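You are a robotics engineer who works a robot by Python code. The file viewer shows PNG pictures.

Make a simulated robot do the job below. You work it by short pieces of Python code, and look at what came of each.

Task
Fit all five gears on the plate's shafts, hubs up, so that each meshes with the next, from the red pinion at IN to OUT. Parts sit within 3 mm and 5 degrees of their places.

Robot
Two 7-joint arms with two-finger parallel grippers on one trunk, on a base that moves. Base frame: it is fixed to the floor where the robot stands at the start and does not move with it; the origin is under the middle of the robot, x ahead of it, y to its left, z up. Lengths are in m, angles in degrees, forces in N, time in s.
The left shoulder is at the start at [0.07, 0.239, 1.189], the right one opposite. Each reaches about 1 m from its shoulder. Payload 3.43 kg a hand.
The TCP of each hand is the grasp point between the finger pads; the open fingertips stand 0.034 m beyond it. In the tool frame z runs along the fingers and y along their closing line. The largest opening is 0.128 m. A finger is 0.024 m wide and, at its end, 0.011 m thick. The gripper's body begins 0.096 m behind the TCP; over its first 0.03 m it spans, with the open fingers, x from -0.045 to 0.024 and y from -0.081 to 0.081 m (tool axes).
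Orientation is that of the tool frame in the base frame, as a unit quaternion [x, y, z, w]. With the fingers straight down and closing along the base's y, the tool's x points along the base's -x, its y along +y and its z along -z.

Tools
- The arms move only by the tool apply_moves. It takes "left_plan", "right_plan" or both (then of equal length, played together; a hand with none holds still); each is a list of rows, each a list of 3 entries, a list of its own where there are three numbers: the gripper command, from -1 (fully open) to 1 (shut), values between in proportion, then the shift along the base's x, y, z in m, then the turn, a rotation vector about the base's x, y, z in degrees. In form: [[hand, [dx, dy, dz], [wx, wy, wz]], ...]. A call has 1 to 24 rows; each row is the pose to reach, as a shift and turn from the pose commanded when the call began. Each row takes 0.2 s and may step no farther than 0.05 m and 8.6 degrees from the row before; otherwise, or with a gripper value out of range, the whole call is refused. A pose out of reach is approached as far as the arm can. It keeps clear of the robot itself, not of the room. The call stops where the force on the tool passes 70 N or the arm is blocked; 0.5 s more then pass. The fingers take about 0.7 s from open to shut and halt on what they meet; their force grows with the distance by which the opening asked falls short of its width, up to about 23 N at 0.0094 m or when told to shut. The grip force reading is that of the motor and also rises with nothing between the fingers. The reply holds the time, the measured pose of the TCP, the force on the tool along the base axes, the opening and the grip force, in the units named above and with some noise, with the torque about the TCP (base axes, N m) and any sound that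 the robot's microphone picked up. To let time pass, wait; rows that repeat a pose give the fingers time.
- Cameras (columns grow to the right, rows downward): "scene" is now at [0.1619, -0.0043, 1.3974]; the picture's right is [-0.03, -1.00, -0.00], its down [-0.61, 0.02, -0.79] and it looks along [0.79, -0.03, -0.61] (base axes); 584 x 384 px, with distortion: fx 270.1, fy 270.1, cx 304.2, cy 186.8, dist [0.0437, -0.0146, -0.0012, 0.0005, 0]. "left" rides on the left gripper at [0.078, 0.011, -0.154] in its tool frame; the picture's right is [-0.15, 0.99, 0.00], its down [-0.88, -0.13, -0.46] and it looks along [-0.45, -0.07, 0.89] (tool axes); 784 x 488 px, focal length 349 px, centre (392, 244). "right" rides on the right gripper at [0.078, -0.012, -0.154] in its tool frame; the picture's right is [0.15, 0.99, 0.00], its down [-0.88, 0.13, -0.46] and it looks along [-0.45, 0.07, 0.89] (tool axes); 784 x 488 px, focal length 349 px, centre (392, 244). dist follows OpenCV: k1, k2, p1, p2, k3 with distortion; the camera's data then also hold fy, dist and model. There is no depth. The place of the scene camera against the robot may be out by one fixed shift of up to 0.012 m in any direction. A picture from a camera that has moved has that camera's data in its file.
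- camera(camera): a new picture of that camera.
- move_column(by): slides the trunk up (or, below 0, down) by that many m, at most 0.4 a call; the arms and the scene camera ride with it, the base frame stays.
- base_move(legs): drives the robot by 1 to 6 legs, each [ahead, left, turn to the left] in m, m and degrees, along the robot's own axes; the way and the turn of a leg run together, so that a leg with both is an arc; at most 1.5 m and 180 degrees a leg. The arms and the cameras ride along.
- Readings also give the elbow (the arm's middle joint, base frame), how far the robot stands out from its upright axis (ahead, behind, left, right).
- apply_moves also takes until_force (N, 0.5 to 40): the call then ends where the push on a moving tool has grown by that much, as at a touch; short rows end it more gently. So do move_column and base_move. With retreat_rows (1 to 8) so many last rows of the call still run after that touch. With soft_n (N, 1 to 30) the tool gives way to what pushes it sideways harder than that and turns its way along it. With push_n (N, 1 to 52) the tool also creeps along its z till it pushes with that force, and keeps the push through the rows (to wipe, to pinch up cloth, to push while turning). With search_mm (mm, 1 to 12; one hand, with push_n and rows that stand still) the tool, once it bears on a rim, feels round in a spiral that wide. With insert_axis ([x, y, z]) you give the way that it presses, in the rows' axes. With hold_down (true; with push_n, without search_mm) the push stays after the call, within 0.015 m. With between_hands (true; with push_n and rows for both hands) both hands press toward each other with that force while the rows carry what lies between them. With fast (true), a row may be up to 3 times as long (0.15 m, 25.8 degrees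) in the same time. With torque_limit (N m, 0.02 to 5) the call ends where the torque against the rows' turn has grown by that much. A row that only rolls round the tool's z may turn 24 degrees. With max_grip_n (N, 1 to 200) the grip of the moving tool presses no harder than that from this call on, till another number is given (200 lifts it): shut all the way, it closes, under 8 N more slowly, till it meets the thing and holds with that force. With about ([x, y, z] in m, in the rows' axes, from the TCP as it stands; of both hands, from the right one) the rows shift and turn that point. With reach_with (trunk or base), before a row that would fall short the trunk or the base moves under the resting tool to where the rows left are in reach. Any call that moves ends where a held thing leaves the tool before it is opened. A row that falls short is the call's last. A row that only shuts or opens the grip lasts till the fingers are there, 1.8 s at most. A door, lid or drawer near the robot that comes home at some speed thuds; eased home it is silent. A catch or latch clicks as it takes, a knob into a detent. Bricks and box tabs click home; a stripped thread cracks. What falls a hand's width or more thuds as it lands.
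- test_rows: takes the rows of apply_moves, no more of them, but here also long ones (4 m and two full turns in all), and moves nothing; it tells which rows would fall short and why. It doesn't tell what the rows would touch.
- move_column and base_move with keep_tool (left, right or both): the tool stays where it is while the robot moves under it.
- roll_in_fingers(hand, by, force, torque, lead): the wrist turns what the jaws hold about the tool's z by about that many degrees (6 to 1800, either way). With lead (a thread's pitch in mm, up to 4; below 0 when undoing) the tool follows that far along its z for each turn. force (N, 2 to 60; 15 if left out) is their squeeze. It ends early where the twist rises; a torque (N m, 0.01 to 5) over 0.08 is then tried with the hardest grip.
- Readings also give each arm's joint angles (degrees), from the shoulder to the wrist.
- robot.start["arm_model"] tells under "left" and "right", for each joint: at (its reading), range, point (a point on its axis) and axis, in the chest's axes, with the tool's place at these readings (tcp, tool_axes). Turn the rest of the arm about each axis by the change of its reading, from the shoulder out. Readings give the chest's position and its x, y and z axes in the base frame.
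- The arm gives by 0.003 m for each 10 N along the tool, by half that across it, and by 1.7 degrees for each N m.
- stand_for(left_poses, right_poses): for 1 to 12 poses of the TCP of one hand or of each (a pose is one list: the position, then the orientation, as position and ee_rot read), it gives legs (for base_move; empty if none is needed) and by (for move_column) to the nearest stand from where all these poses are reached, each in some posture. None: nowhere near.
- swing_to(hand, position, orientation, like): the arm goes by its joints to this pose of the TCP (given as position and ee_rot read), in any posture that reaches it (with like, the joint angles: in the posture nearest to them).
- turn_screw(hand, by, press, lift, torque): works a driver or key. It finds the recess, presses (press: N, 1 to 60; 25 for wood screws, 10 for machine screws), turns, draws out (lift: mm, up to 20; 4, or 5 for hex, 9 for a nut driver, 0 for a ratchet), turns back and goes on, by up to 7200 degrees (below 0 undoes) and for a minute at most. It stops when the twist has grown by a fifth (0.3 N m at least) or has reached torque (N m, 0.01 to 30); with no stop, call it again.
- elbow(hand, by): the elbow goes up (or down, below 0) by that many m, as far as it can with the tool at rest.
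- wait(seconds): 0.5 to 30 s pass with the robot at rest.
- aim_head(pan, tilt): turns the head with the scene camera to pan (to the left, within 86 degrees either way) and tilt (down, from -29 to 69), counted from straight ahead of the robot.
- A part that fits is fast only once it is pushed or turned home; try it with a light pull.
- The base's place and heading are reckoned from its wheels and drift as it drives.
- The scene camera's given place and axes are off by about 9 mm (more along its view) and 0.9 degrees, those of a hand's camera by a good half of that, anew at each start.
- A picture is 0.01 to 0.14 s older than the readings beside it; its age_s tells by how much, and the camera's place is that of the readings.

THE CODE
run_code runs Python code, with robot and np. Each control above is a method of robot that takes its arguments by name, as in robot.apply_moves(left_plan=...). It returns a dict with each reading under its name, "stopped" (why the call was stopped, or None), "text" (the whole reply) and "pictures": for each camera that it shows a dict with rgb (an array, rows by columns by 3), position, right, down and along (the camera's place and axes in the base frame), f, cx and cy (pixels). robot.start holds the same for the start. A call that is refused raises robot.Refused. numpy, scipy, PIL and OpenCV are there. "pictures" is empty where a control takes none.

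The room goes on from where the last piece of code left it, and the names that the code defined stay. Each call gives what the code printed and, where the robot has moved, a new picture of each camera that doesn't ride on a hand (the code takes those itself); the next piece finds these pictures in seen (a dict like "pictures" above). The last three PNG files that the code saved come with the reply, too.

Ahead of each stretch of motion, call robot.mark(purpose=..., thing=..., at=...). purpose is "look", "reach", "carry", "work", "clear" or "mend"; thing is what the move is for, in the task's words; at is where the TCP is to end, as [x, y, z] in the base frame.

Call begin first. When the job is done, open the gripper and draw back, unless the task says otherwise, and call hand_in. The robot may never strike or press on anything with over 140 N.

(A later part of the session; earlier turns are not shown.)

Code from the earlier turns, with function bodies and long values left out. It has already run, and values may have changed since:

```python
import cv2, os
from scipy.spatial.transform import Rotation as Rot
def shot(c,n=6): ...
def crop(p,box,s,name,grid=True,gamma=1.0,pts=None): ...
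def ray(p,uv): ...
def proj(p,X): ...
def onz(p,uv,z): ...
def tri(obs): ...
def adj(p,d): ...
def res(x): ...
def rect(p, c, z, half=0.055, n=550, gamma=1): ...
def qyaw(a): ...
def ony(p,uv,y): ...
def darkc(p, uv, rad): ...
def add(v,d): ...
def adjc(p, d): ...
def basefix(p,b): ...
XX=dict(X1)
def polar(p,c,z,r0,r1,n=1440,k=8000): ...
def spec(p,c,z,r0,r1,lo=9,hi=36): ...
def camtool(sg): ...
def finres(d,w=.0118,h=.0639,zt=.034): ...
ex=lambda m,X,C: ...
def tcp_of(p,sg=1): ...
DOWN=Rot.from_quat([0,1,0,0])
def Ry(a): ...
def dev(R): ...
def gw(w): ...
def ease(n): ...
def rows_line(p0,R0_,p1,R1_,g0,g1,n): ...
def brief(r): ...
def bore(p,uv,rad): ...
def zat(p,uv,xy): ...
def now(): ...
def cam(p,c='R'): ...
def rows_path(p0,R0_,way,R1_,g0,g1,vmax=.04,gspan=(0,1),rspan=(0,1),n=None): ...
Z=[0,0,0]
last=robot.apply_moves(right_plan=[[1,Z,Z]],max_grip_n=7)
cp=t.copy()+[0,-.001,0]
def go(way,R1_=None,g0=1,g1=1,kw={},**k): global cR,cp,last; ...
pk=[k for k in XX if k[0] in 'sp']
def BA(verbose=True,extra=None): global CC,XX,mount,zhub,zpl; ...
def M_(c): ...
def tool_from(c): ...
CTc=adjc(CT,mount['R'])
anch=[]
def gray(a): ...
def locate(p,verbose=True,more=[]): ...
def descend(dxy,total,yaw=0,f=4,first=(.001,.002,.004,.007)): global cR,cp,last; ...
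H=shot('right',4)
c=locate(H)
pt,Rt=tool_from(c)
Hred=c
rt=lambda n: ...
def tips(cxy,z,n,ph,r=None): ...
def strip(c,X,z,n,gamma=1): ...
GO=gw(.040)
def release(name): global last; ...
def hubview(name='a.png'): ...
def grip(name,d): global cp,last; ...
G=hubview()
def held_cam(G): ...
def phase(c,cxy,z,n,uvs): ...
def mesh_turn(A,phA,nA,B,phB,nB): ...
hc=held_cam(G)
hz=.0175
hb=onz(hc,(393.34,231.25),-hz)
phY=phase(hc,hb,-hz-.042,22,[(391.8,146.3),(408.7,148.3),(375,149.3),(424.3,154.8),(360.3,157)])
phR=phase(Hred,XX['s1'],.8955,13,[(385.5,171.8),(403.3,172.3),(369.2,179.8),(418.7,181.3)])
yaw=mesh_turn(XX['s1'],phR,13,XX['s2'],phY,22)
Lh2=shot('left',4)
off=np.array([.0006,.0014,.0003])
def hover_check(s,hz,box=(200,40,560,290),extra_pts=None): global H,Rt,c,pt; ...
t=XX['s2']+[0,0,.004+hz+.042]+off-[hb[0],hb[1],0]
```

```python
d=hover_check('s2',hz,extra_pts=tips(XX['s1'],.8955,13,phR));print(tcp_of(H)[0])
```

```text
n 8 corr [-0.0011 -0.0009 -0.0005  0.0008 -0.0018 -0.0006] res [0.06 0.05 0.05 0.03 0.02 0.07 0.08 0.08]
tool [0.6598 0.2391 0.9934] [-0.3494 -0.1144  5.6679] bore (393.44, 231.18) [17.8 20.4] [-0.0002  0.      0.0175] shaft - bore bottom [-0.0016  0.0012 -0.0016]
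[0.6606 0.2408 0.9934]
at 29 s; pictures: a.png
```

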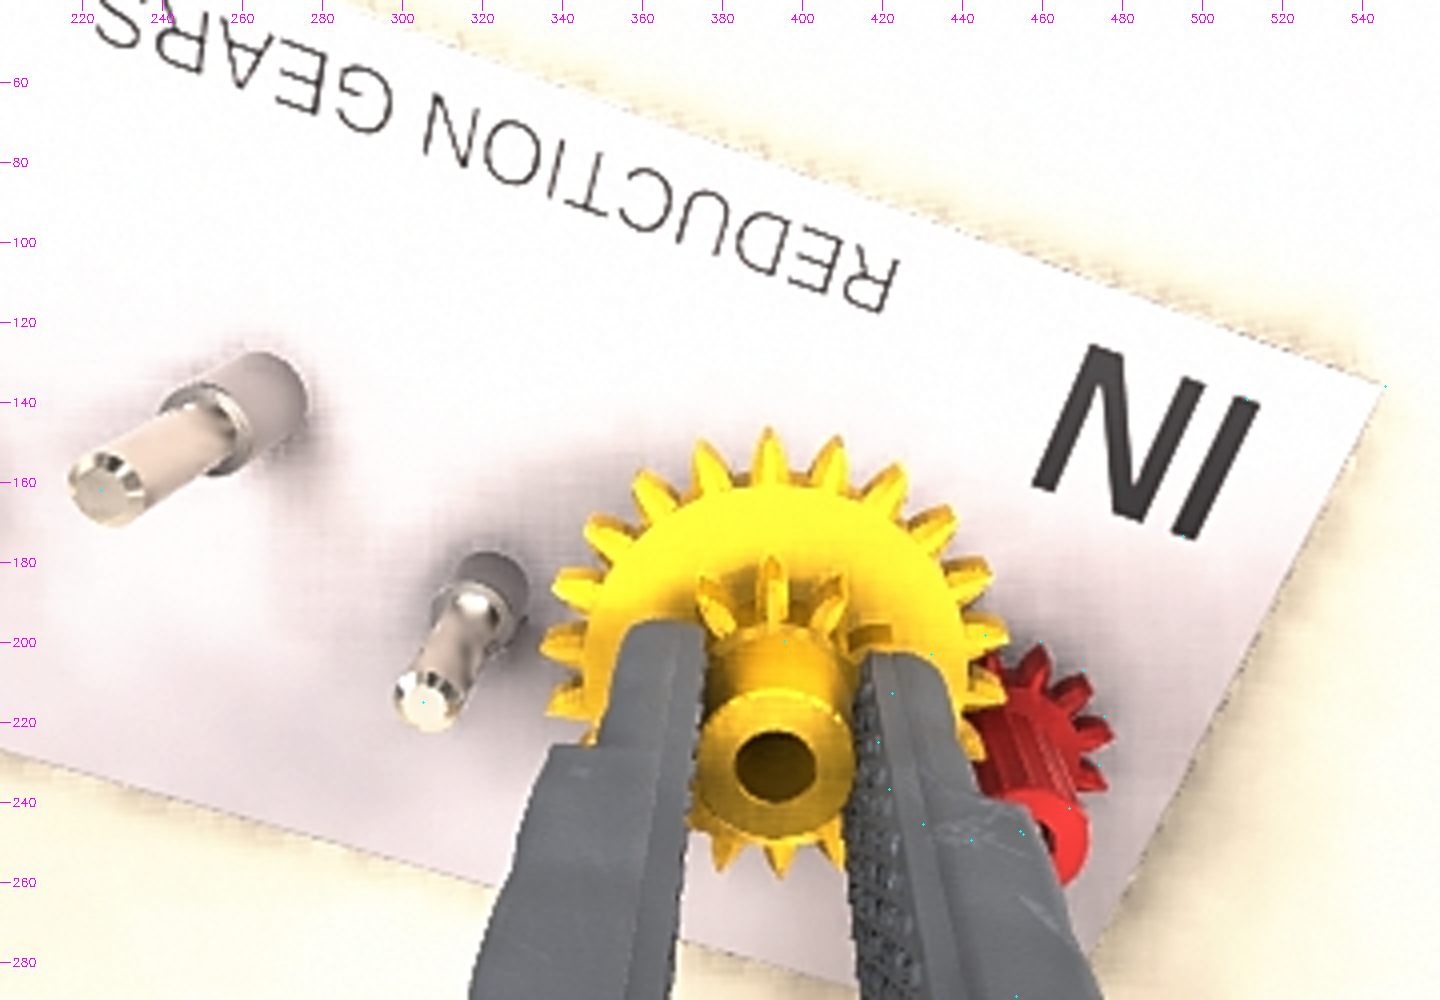

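```python
descend([-.0013,.0011],.0425,first=(.0002,.001,.003,.006))
d=hover_check('s2',hz,box=(260,100,560,300),extra_pts=tips(XX['s1'],.8955,13,phR))
Lh=shot('left',4);crop(Lh,(270,270,400,370),9,'b.png')
```

```text
{'stopped': "stopped in row 12 (right hand): the force on the tool changed by as much as was asked; the commanded pose now lies on the row's line, as far along as the tool got", 'clock': 32.7, 'right_position': [0.6582, 0.2412, 0.9563], 'right_wrist_force': [4.1, -0.2, 0.2], 'right_torque': [-0.03, -0.07, 0.02], 'right_width': 0.0216, 'right_finger_force': 6.7, 'right_joint angles': [93.3, -5.4, -91.8, 98.0, -87.4, 87.6, -82.6], 'right_elbow': [0.6982, -0.0953, 1.2063], 'chest position': [0.2073, 0.0761, 1.1835]} [-0.3438 -0.2292  5.6161]
n 8 corr [-0.0013 -0.0007  0.0007  0.0007  0.0002 -0.0001] res [0.08 0.08 0.05 0.05 0.05 0.11 0.16 0.19]
tool [0.6577 0.2405 0.9552] [-0.3613 -0.1667  5.6121] bore (393.51, 231.39) [18.  20.3] [-0.0003  0.0001  0.0175] shaft - bore bottom [ 0.0004 -0.0002  0.0365]
at 33 s; pictures: scene, a.png, b.png
```

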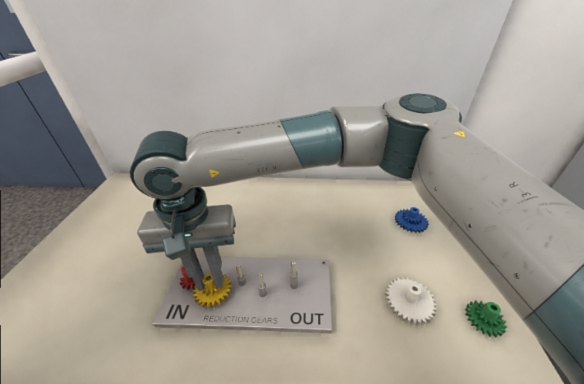

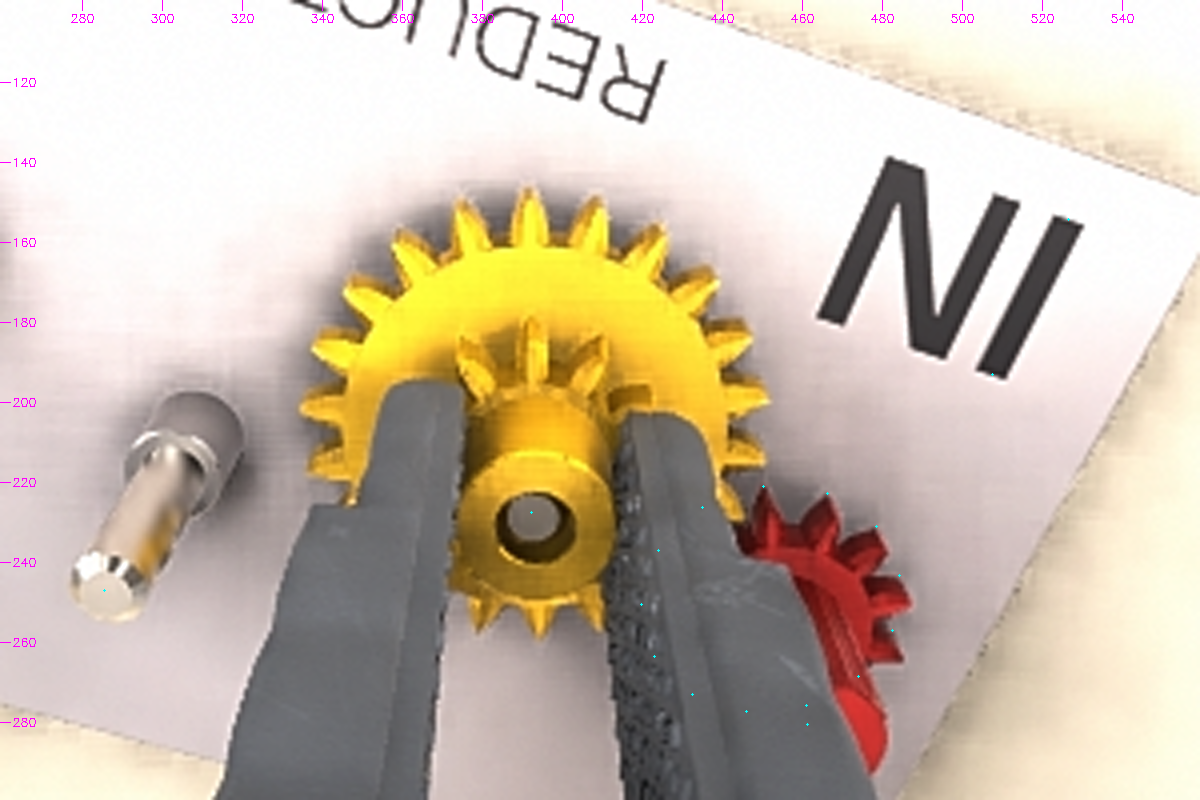

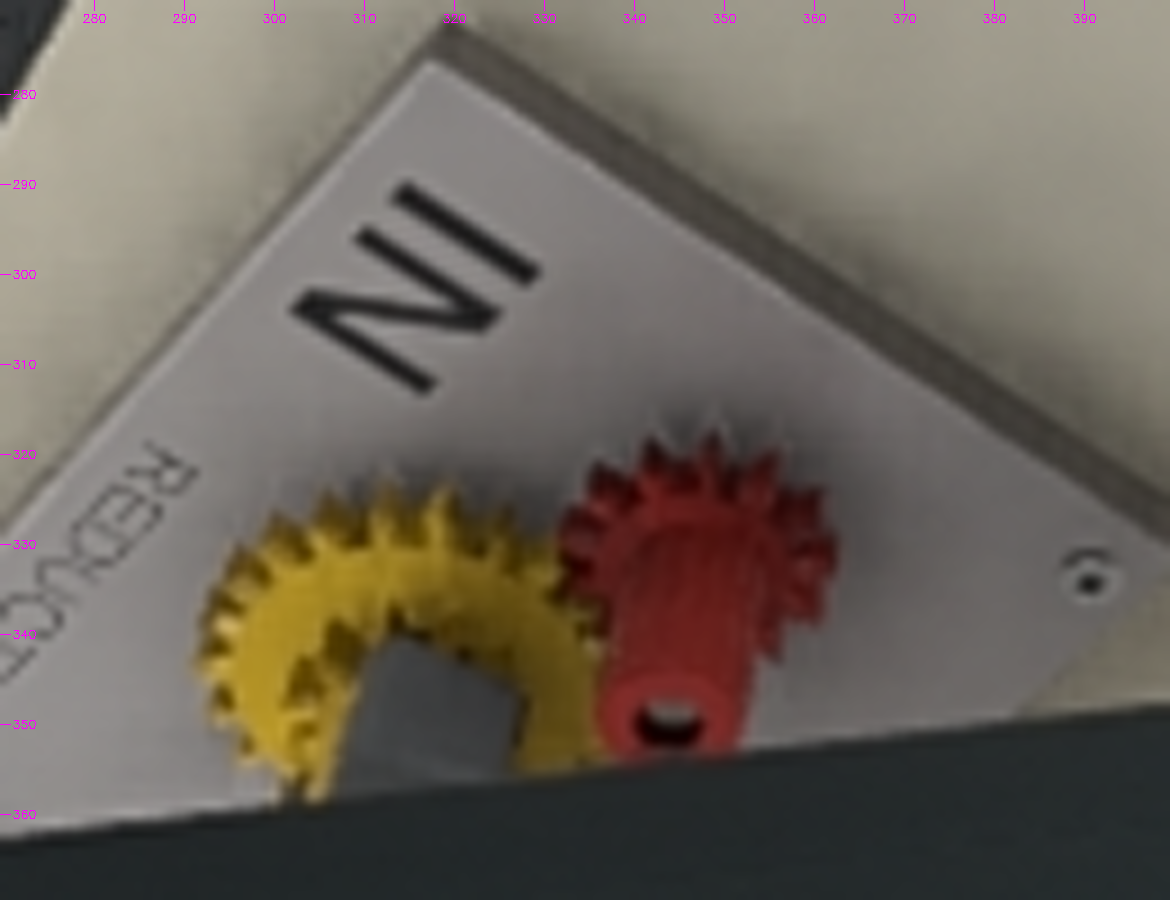

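```python
Hyel=c
phYp=phase(c,pt+Rt.apply([-.0003,0,.05]),pt[2]-hz-.032,11,[(392.5,178.4),(375.5,183.5),(410.3,183.2)]);print(phYp,phY+5.61)
Sn=shot('scene',6);Sc=cam(Sn,'S');e={}
for k,r_ in [('blue',3),('white',4),('green',4)]:
    uv=darkc(Sn,proj(Sc,XX[k])[0],r_);e[k]=onz(Sc,uv,zhub)-XX[k];print(k,uv,e[k])
blue=XX['blue']+e['blue']-(e['white']+e['green'])/2;print(blue)
assert np.linalg.norm(blue-XX['blue'])<.006
release('yellow gear')
assert last['right_width']>.034
t=np.array([*blue[:2],zhub+.0175])+[.001,.002,0]
robot.mark(purpose='reach',thing='blue gear',at=t.tolist())
go([cp+[0,0,.03],[.70,.19,1.022],[.83,-.16,1.005],t+[0,0,.028],t],Ry(0),g0=GO,g1=GO,vmax=.047,rspan=(.15,.8))
G=hubview()
```

```text
r [0.0188 0.0189 0.0189] ph [-1.188  -1.7887 -1.8039]
-1.593654844452503 -1.1255340495309296
blue (np.float64(414.49), np.float64(209.26)) [ 0.0007 -0.0001 -0.0001]
white (np.float64(414.48), np.float64(288.35)) [ 0.0004 -0.0002 -0.    ]
green (np.float64(493.55), np.float64(307.11)) [ 0.0003 -0.0008 -0.    ]
[ 0.853  -0.2239  0.9187]
open 0.0404 None
{'stopped': None, 'clock': 37.8, 'right_position': [0.8535, -0.2216, 0.9371], 'right_wrist_force': [0.3, 0.1, 0.2], 'right_torque': [-0.01, 0.01, -0.03], 'right_width': 0.0404, 'right_finger_force': 0.0, 'right_joint angles': [89.4, 45.0, -90.6, 92.4, -90.7, 88.7, -132.9], 'right_elbow': [0.5953, -0.4468, 1.1807], 'chest position': [0.2069, 0.0744, 1.1846]} [ 0.     -0.1146  0.1146]
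cmd [ 0.854  -0.2219  0.9362] 16
tcp [ 0.8549 -0.2213  0.9357] [-0.0512 -0.1131  0.0232] bore (391.35, 231.02) [21.8 33.2] in tool [-0.0001 -0.0011  0.017 ]
at 38 s; pictures: scene, a.png
```

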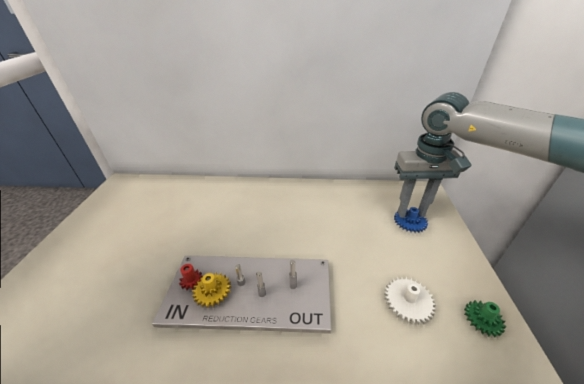

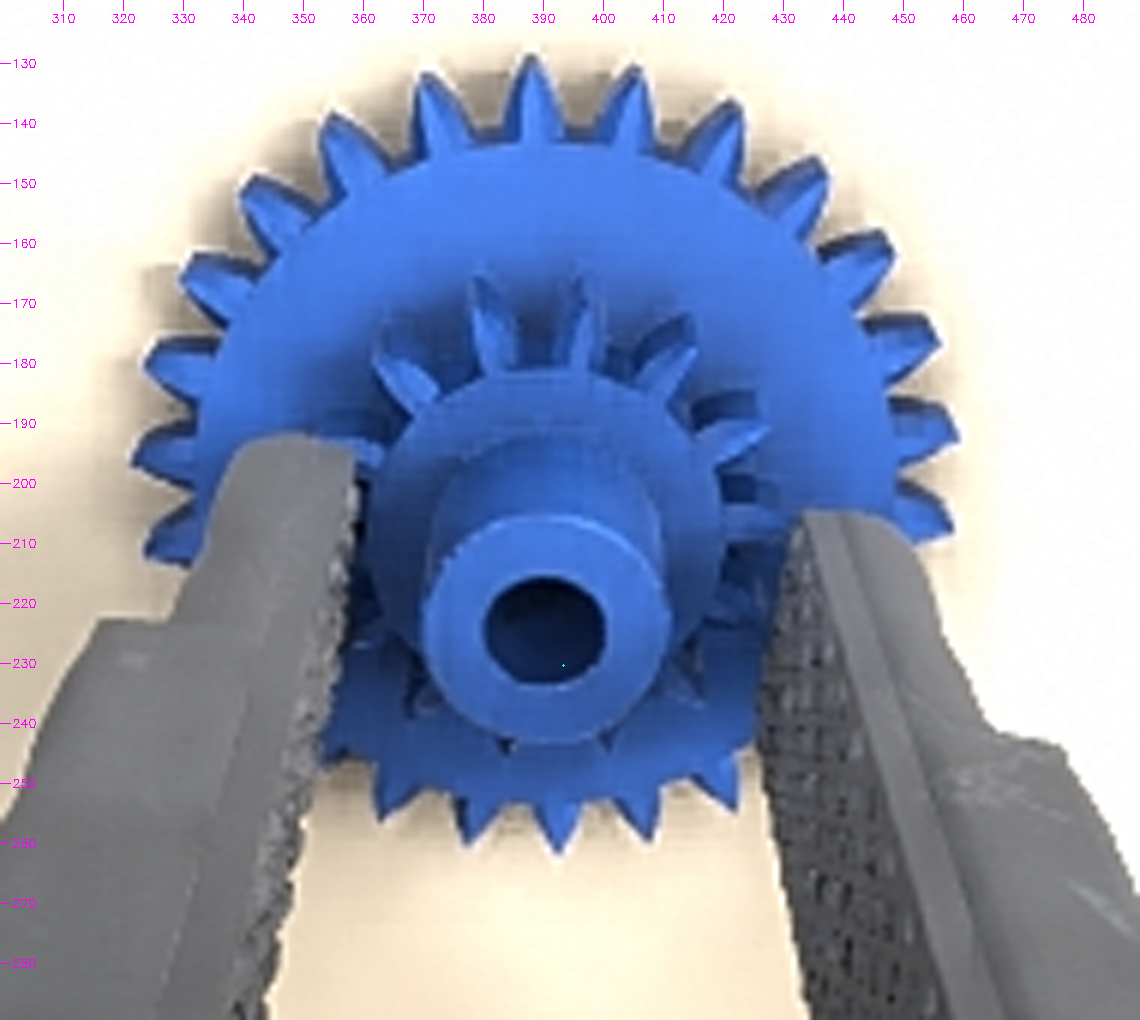

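```python
uv,e=bore(G,(390.4,224.6),10);b=DOWN.apply(onz(CTc,uv,.0175));print(uv,e,b)
grip('blue gear',[b[0]*.85,b[1]*.9,0])
G=hubview()
```

```text
(390.34, 224.71) [18.  20.5] [-0.0032 -0.0021 -0.0175]
{'stopped': None, 'clock': 39.5, 'right_position': [0.8517, -0.2229, 0.9359], 'right_wrist_force': [0.2, -0.2, 0.2], 'right_torque': [-0.05, -0.02, -0.02], 'right_width': 0.0216, 'right_finger_force': 5.5, 'right_joint angles': [89.3, 45.3, -90.6, 92.9, -90.7, 89.0, -132.7], 'right_elbow': [0.5985, -0.4485, 1.1806], 'chest position': [0.2069, 0.0744, 1.1846]} [-0.1146  0.1146  0.1146]
tcp [ 0.8527 -0.2226  0.9365] [-0.2091  0.0068  0.0584] bore (393.58, 231.49) [18.2 20.1] in tool [-0.0005  0.0001  0.0178]
at 40 s; pictures: scene, a.png
```

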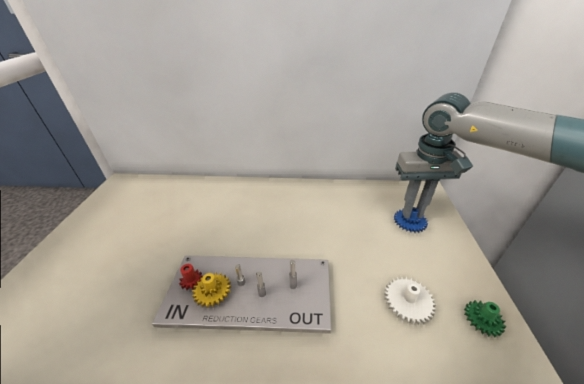

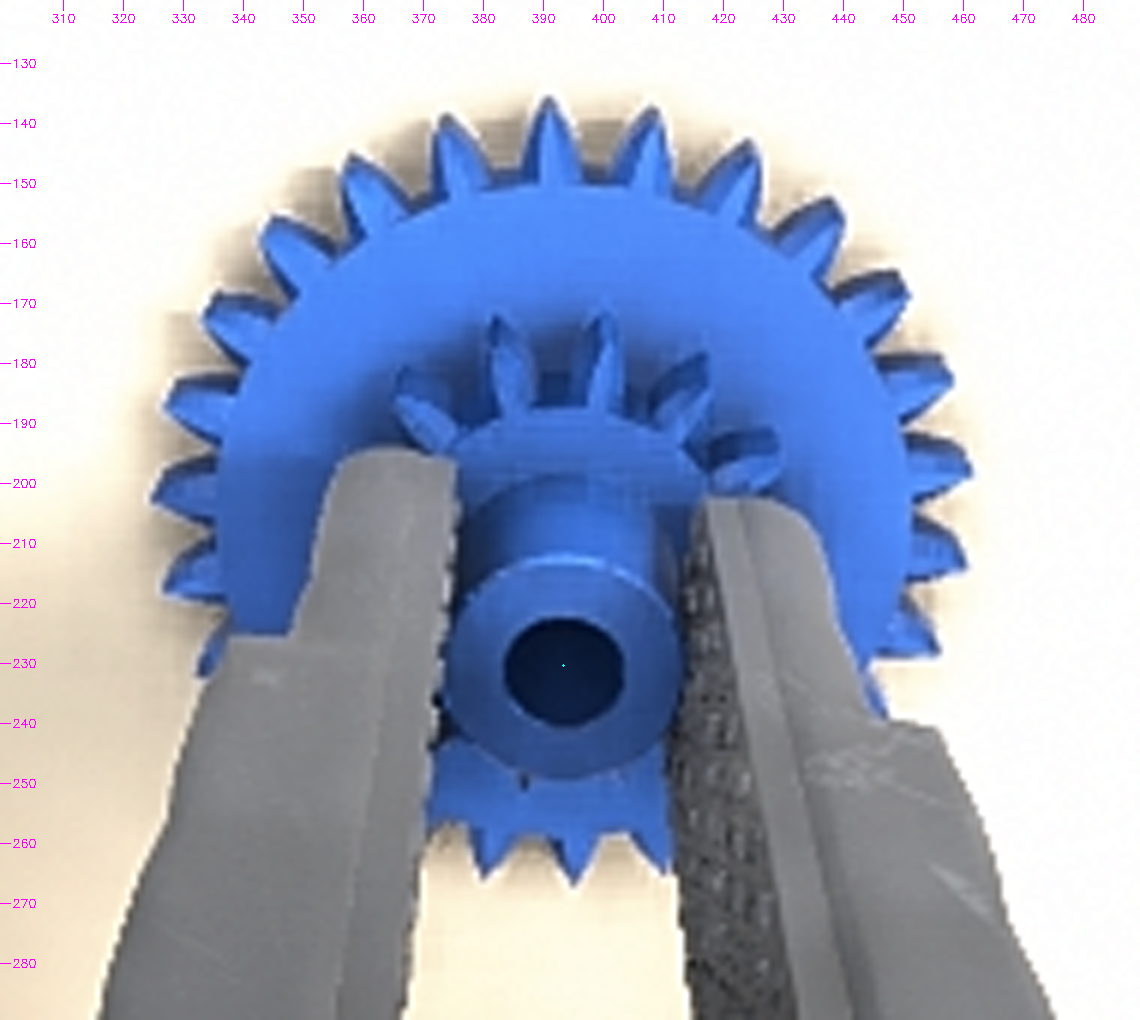

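```python
hc=held_cam(G);hz=.0175;hb=onz(hc,(393.58,231.49),-hz);print(hb)
phB=phase(hc,hb,-hz-.042,26,[(391,135.5),(408.3,137.2),(374,138.5),(424.4,142.8),(358.2,145.3)])
phBp0=phase(hc,hb,-hz-.032,14,[(382.3,171.7),(400.3,171.2),(417,178),(366.8,180.3)])
yaw=mesh_turn(XX['s2'],phYp,11,XX['s3'],phB,26);print(phB,phBp0,yaw)
off=np.array([.0,.0015,.0005])
t=XX['s3']+[0,0,.005+hz+.042]+off-[hb[0],hb[1],0]
robot.mark(purpose='carry',thing='blue gear',at=(t-[0,0,.042]).tolist())
go([cp+[0,0,.03],[.82,-.12,1.015],[.725,.15,1.048],t+[.001,0,.026],t],Ry(yaw),vmax=.045,rspan=(.1,.8))
d=hover_check('s3',hz,box=(200,40,600,300),extra_pts=np.vstack([tips(XX['s2'],.8955,22,phY+5.61),tips(XX['s2'],.9055,11,phYp)]))
```

```text
[ 0.0004  0.0001 -0.0175]
 r [0.0414 0.0413 0.0412 0.0414 0.0413] ph [-3.6155 -3.7457 -3.5526 -3.7609 -3.3269]
 r [0.0238 0.0235 0.0236 0.0236] ph [-1.7838 -1.4093 -1.5899 -2.0424]
-3.6004318146421737 -1.7063104937753706 -5.52390117540253
{'stopped': None, 'clock': 43.7, 'right_position': [0.6761, 0.188, 1.0088], 'right_wrist_force': [0.0, 0.7, -0.8], 'right_torque': [-0.02, -0.04, 0.01], 'right_width': 0.0217, 'right_finger_force': 5.9, 'right_joint angles': [97.6, 2.3, -88.7, 102.5, -82.6, 89.8, -74.6], 'right_elbow': [0.6969, -0.1528, 1.2476], 'chest position': [0.2071, 0.0775, 1.1861]} [ 0.1146 -0.2292 -5.3872]
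cmd [0.6771 0.1891 1.0091] 15
n 8 corr [ 0.0001 -0.0005 -0.0003  0.0004 -0.0003 -0.0008] res [0.07 0.08 0.03 0.03 0.04 0.05 0.09 0.1 ]
tool [0.6769 0.1872 1.0085] [ 0.012  -0.177  -5.3269] bore (393.54, 231.5) [18.1 20.1] [-0.0004  0.0001  0.0175] shaft - bore bottom [-0.      0.0005 -0.0049]
at 44 s; pictures: scene, a.png
```

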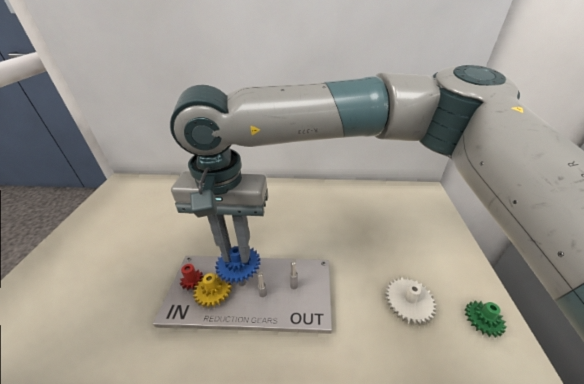

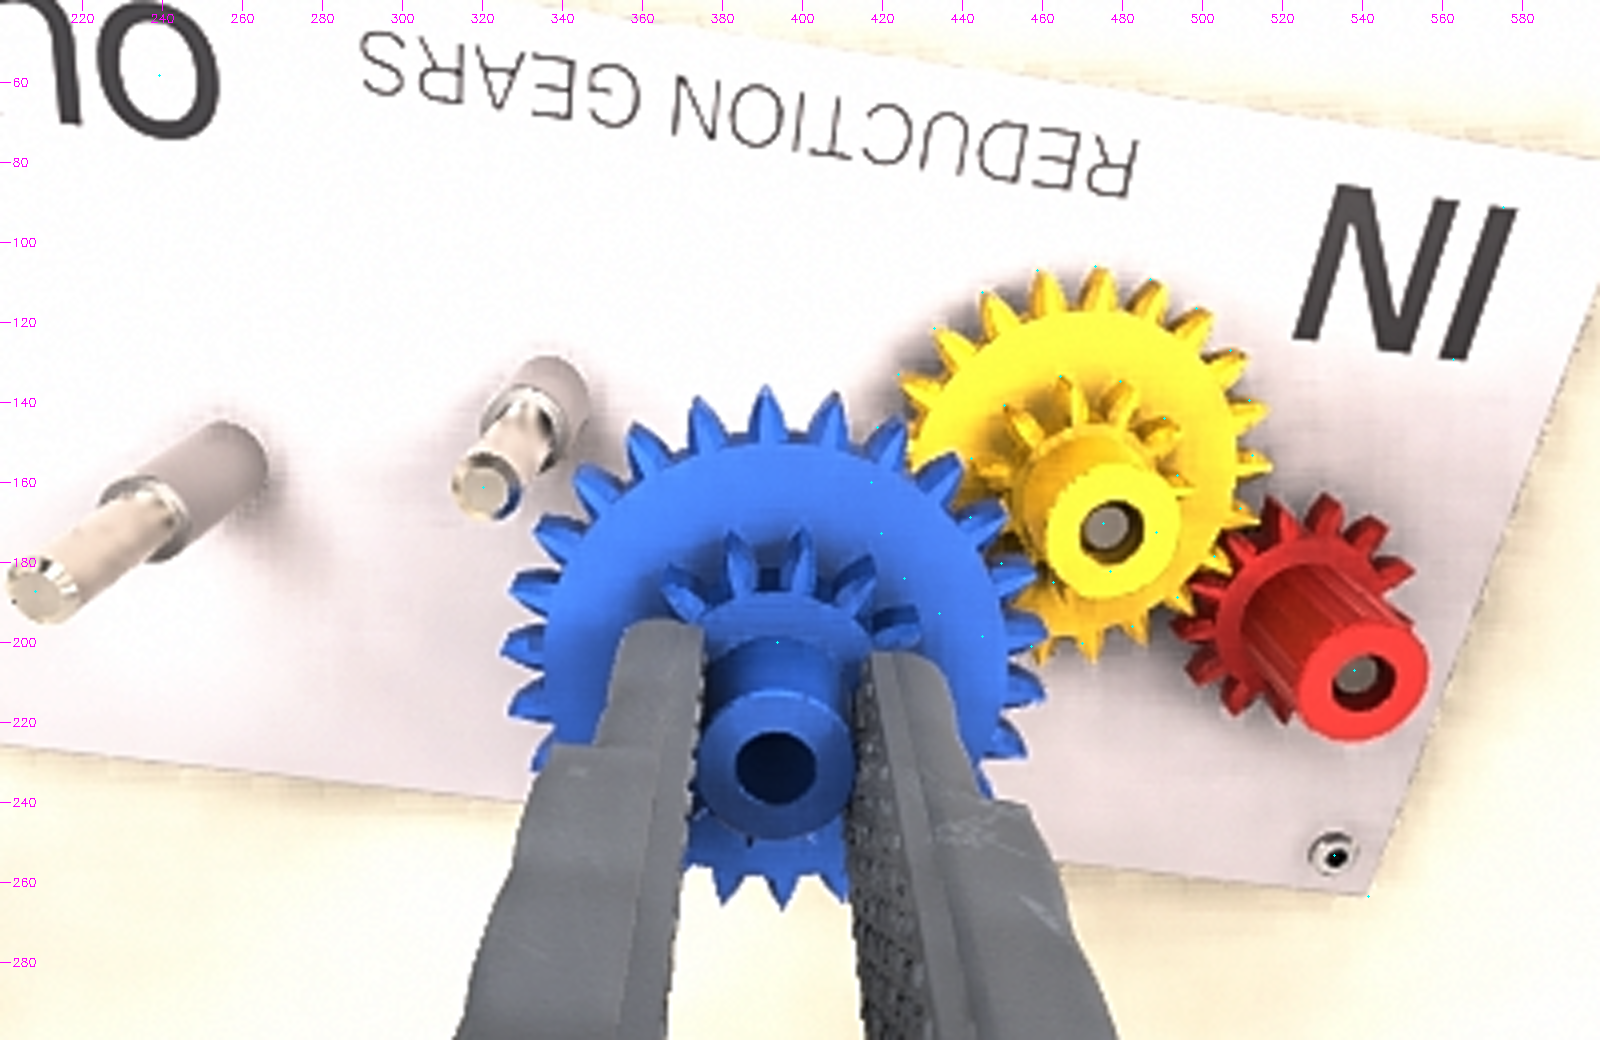

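```python
for uv in [(239,58),(212,55)]: anch.append((c,onz(c,uv,zpl),.015))
anch.append((c,XX['scI'],.006))
descend([.0004,.0005],.0445,yaw=.3)
d=hover_check('s3',hz,box=(240,80,600,300))
```

```text
{'stopped': "stopped in row 12 (right hand): the force on the tool changed by as much as was asked; the commanded pose now lies on the row's line, as far along as the tool got", 'clock': 46.8, 'right_position': [0.6766, 0.1892, 0.9706], 'right_wrist_force': [0.0, -1.9, -0.6], 'right_torque': [-0.01, -0.01, -0.01], 'right_width': 0.0217, 'right_finger_force': 6.2, 'right_joint angles': [94.5, 2.0, -91.3, 102.8, -86.2, 87.8, -74.1], 'right_elbow': [0.7018, -0.1506, 1.2204], 'chest position': [0.2072, 0.0773, 1.1861]} [ 0.1146 -0.2292 -5.3872]
n 11 corr [ 0.0001  0.0007 -0.0004 -0.0004 -0.0006 -0.0003] res [0.07 0.07 0.02 0.02 0.04 0.1  0.1  0.11 0.04 0.02 0.05]
tool [0.6768 0.1884 0.9696] [-0.0482 -0.1735 -5.3238] bore (393.52, 231.59) [18.8 19.8] [-0.0005  0.0001  0.0175] shaft - bore bottom [ 0.0001 -0.0006  0.034 ]
at 47 s; pictures: scene, a.png
```

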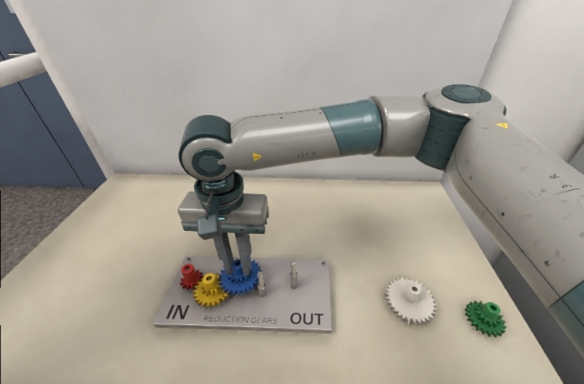

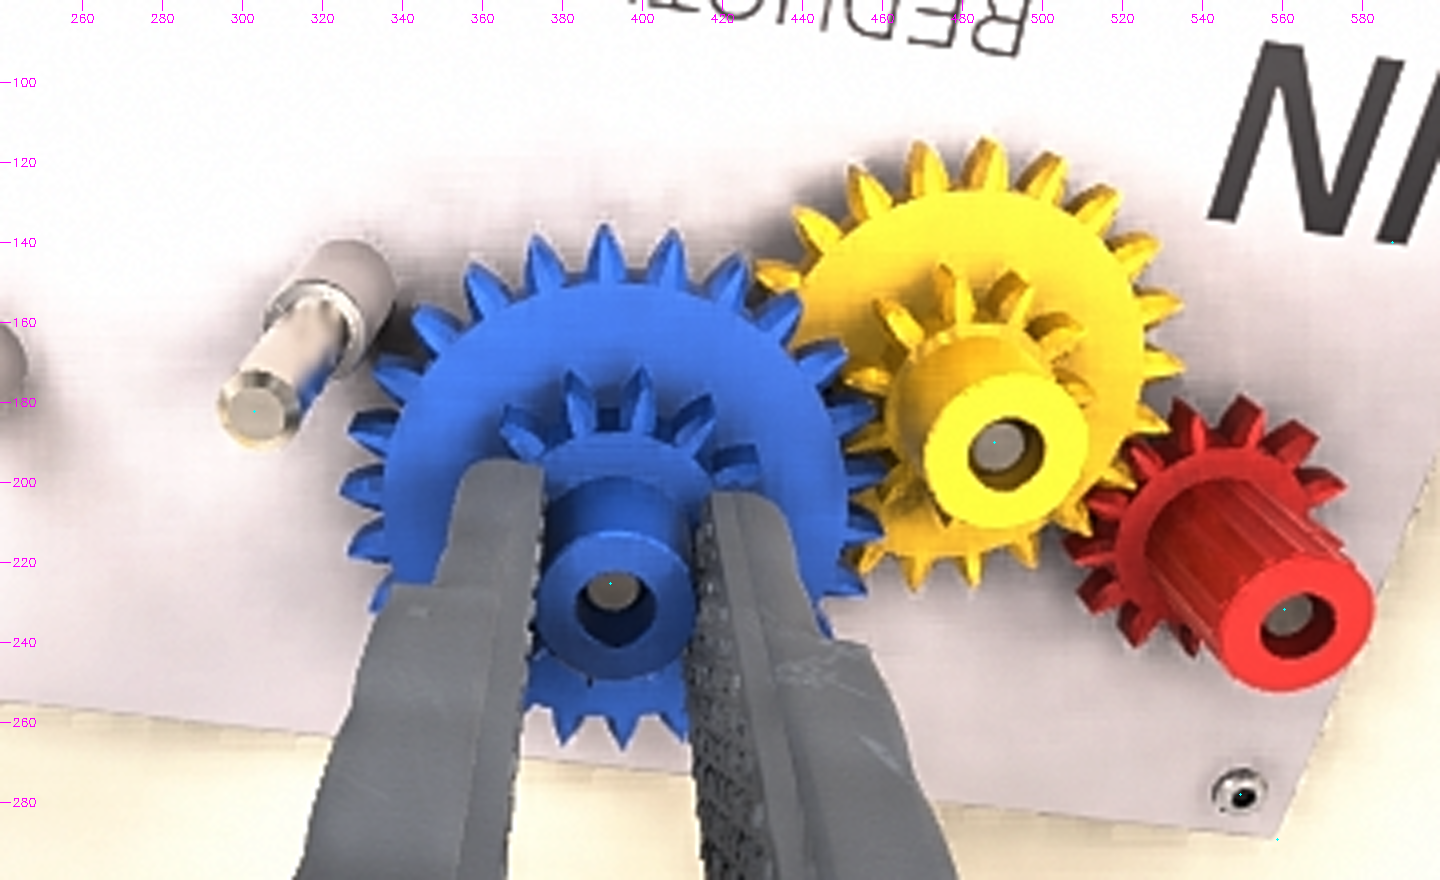

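```python
dd=[0,-.0004,-.0028]
robot.mark(purpose='work',thing='blue gear',at=(cp+dd).tolist())
last=robot.apply_moves(right_plan=[[1,[0,-.0004,-.0014],Z],[1,dd,Z]]);brief(last);cp=cp+dd
d=hover_check('s3',hz,box=(240,80,600,300))
```

```text
{'stopped': None, 'clock': 47.5, 'right_position': [0.6759, 0.1887, 0.9681], 'right_wrist_force': [-1.5, -0.9, 0.1], 'right_torque': [-0.02, 0.05, 0.0], 'right_width': 0.0216, 'right_finger_force': 5.7, 'right_joint angles': [94.3, 2.0, -91.5, 102.7, -86.4, 87.8, -74.3], 'right_elbow': [0.7011, -0.1508, 1.2165], 'chest position': [0.2068, 0.0773, 1.1861]} [-0.2293 -0.1146 -5.2728]
n 11 corr [-0.0003 -0.0003 -0.0003  0.0009  0.0001 -0.002 ] res [0.1  0.1  0.03 0.02 0.02 0.11 0.12 0.1  0.05 0.04 0.07]
tool [0.677  0.1883 0.9679] [-0.0837 -0.1412 -5.2998] bore (393.46, 231.56) [18.9 19.8] [-0.0004  0.0001  0.0175] shaft - bore bottom [-0.0001 -0.0005  0.0357]
at 48 s; pictures: scene, a.png
```

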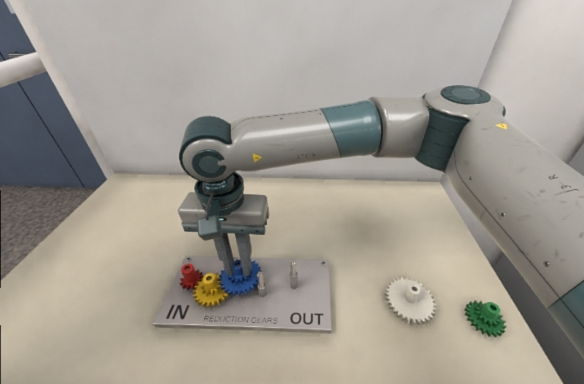

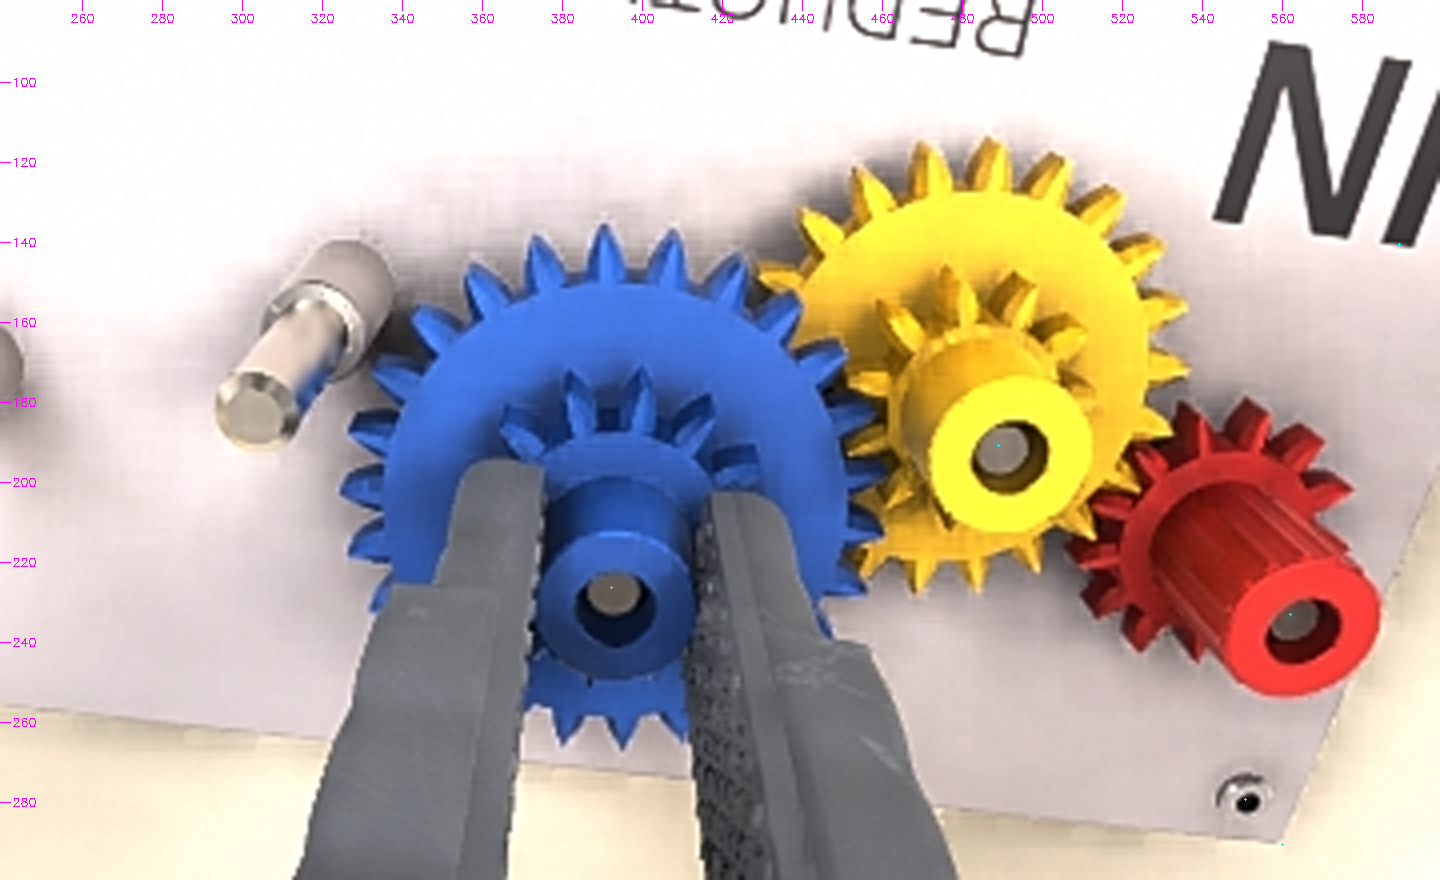

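```python
phBp=phBp0+dev(Rt)[2];phBw=phB+dev(Rt)[2]
release('blue gear')
assert last['right_width']>.034
t=np.array([*XX['green'][:2],zhub+.0175])+[.0005,.0,0]
robot.mark(purpose='reach',thing='green gear',at=t.tolist())
go([cp+[0,0,.036],[.668,.125,1.032],[.61,-.20,1.005],t+[0,0,.028],t],Ry(0),g0=GO,g1=GO,vmax=.047,rspan=(.15,.8))
G=hubview()
```

```text
open 0.0396 None
{'stopped': None, 'clock': 52.4, 'right_position': [0.5991, -0.269, 0.9367], 'right_wrist_force': [-0.8, 0.1, -0.5], 'right_torque': [-0.01, -0.02, -0.03], 'right_width': 0.0396, 'right_finger_force': 0.0, 'right_joint angles': [86.9, 72.4, -89.0, 139.3, -92.4, 89.4, -113.1], 'right_elbow': [0.4321, -0.5641, 1.1781], 'chest position': [0.2063, 0.074, 1.1851]} [-0.1146 -0.1146 -0.2292]
cmd [ 0.5985 -0.2697  0.9362] 15
tcp [ 0.5996 -0.2694  0.9355] [-0.1437 -0.1944 -0.1984] bore (393.55, 227.79) [18.2 20.4] in tool [ 0.002  -0.0003  0.0168]
at 52 s; pictures: scene, a.png
```

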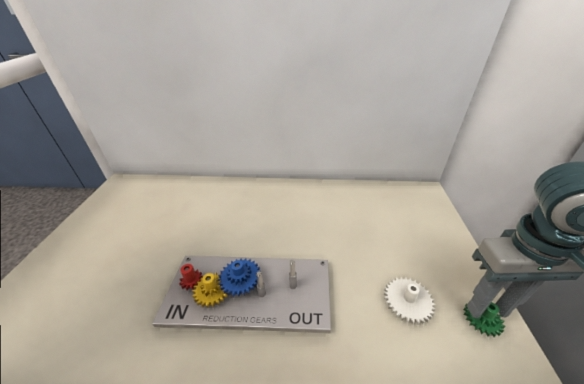

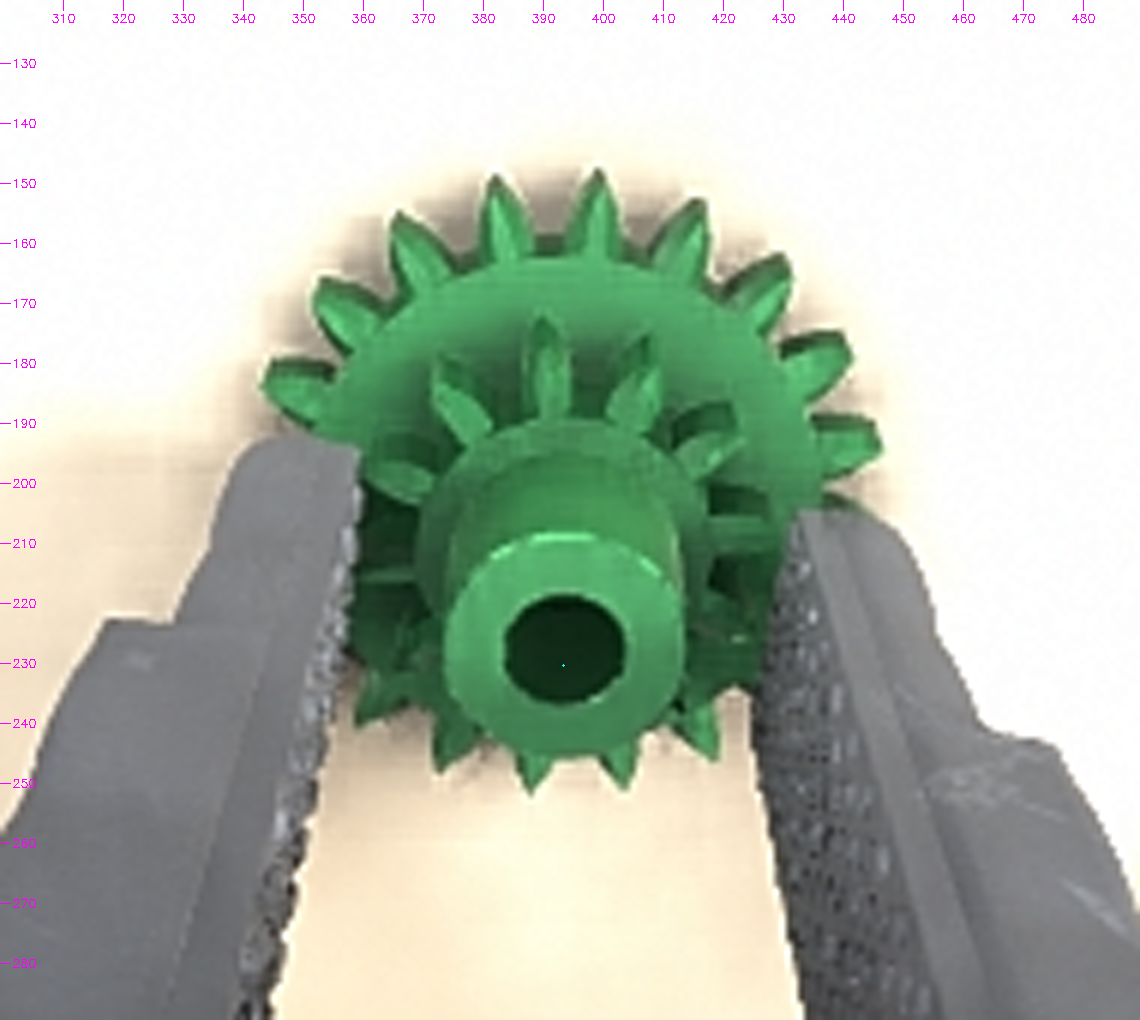

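```python
grip('green gear',[0,0,0])
G=hubview()
```

```text
{'stopped': None, 'clock': 54.2, 'right_position': [0.5991, -0.2688, 0.9366], 'right_wrist_force': [0.0, -0.2, 2.3], 'right_torque': [-0.03, 0.0, 0.04], 'right_width': 0.0207, 'right_finger_force': 6.9, 'right_joint angles': [86.8, 72.2, -89.0, 139.2, -92.3, 89.6, -113.1], 'right_elbow': [0.4347, -0.5625, 1.1763], 'chest position': [0.2062, 0.074, 1.1851]} [-0.2292  0.     -0.2292]
tcp [ 0.5992 -0.2694  0.9354] [-0.2313  0.0363 -0.2235] bore (393.65, 230.36) [19.  27.7] in tool [ 0.0006 -0.      0.0167]
at 54 s; pictures: scene, a.png
```

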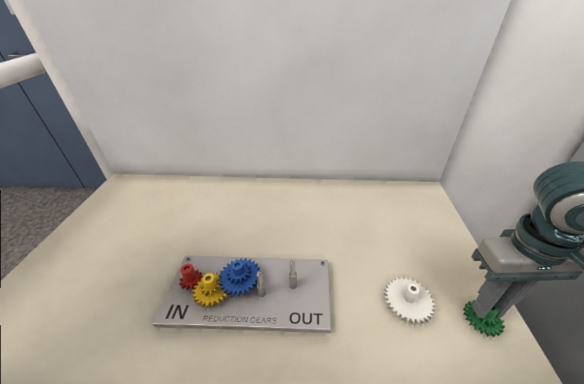

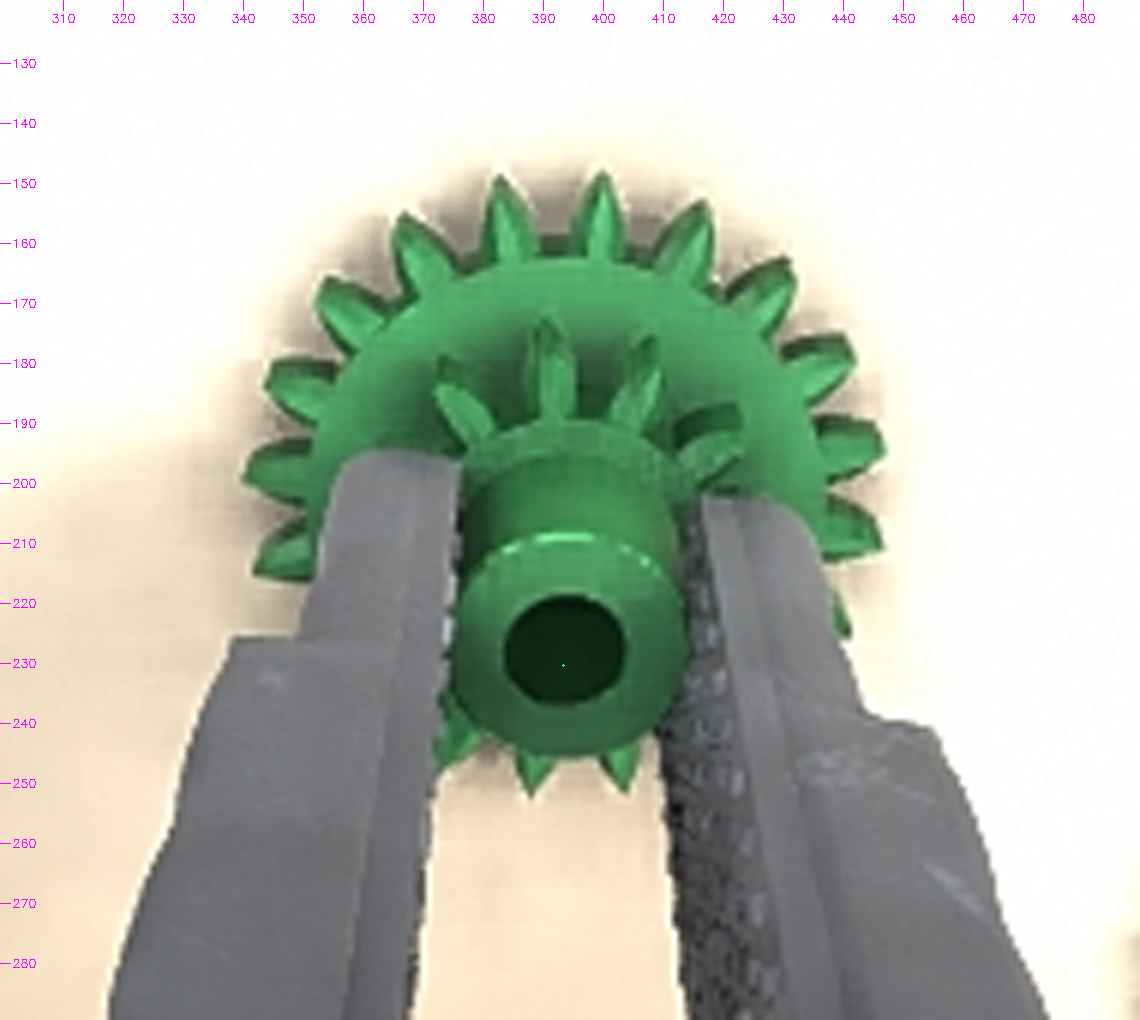

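```python
def bore(p,uv,rad):
    a=np.log(p['rgb'].astype(np.float32).max(2)+20);u,v=uv
    for it in range(3):
        th=np.arange(48)/48*2*np.pi;rr=np.arange(0,rad*1.6,.1)
        s=cv2.remap(a,(u+np.outer(np.cos(th),rr)).astype(np.float32),(v+np.outer(np.sin(th),rr)).astype(np.float32),cv2.INTER_CUBIC)
        g=cv2.GaussianBlur(np.gradient(s,axis=1),(13,1),3);g[:,(rr<rad*.5)|(rr>rad*1.3)]=0;k=rr[g.argmax(1)]
        pts=np.stack([u+k*np.cos(th),v+k*np.sin(th)],1).astype(np.float32);e=cv2.fitEllipse(pts);u,v=e[0]
    return (round(u,2),round(v,2)),np.round(e[1],1)
buv,e=bore(G,(393.6,227.8),10);print(buv,e)
def hover_check(s,hz,box=(200,40,560,290),extra_pts=None):
    global H,c,pt,Rt
    H=shot('right',4);c=locate(H);pt,Rt=tool_from(c)
    uv,e=bore(H,buv,10);b=onz(CTc,uv,hz)
    d=XX[s]-(pt+Rt.apply(b+[0,0,.042]))
    print('tool',pt,dev(Rt),'bore',uv,e,b,'shaft - bore bottom',d)
    P=np.array([XX[k] for k in pk])
    if extra_pts is not None:P=np.vstack([P,extra_pts])
    crop(c,box,4,'a.png',gamma=1.3,pts=proj(c,P));return d
hc=held_cam(G);hz=.0172;hb=onz(hc,buv,-hz);print(hb)
phG=phase(hc,hb,-hz-.042,20,[(382.8,148.5),(400,147.9),(416.6,152.9),(366.9,155),(431,162.4)])
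phGp0=phase(hc,hb,-hz-.032,12,[(390.4,171.9),(373.4,178.4),(408.2,175.2),(421.8,186.8)])
yaw=mesh_turn(XX['s3'],phBp,14,XX['s4'],phG,20);print(phG,phGp0,yaw)
off=np.array([.0002,.0014,.0005])
t=XX['s4']+[0,0,.005+hz+.042]+off-Rot.from_euler('z',yaw,degrees=True).apply([hb[0],hb[1],0])
robot.mark(purpose='carry',thing='green gear',at=(t-[0,0,.042]).tolist())
go([cp+[0,0,.03],[.605,-.18,1.022],[.635,.06,1.062],t+[0,-.002,.024],t],Ry(yaw),vmax=.045,rspan=(.1,.8))
d=hover_check('s4',hz,box=(240,40,660,320),extra_pts=np.vstack([tips(XX['s3'],.9075,26,phBw),tips(XX['s3'],.9175,14,phBp)]))
```

```text
(393.65, 227.98) [18.1 20.5]
[-0.0018 -0.0002 -0.0172]
 r [0.0324 0.0324 0.0323 0.0321 0.0326] ph [1.3878 1.48   1.2556 1.5355 0.7472]
 r [0.0208 0.0205 0.0206 0.0204] ph [13.1733 12.9559 13.8423 13.5319]
1.2817369062136583 13.375821776755847 5.99765898642386
{'stopped': None, 'clock': 58.1, 'right_position': [0.6508, 0.1445, 1.0212], 'right_wrist_force': [0.2, -0.2, -0.6], 'right_torque': [0.01, 0.0, 0.01], 'right_width': 0.0207, 'right_finger_force': 6.7, 'right_joint angles': [98.6, 7.7, -87.6, 111.8, -81.1, 90.0, -81.8], 'right_elbow': [0.6975, -0.192, 1.2502], 'chest position': [0.2082, 0.0763, 1.1864]} [ 0.1146 -0.2292  5.8449]
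cmd [0.6536 0.1453 1.0205] 14
n 10 corr [-0.001  -0.0006 -0.0013  0.002  -0.0013 -0.0004] res [0.05 0.05 0.04 0.03 0.06 0.08 0.07 0.09 0.1  0.13]
tool [0.6511 0.1439 1.0195] [ 0.0459 -0.1793  5.9597] bore (393.85, 228.0) [18.3 20.3] [ 0.0018 -0.0001  0.0172] shaft - bore bottom [ 0.0021 -0.0001 -0.0045]
at 58 s; pictures: scene, a.png
```

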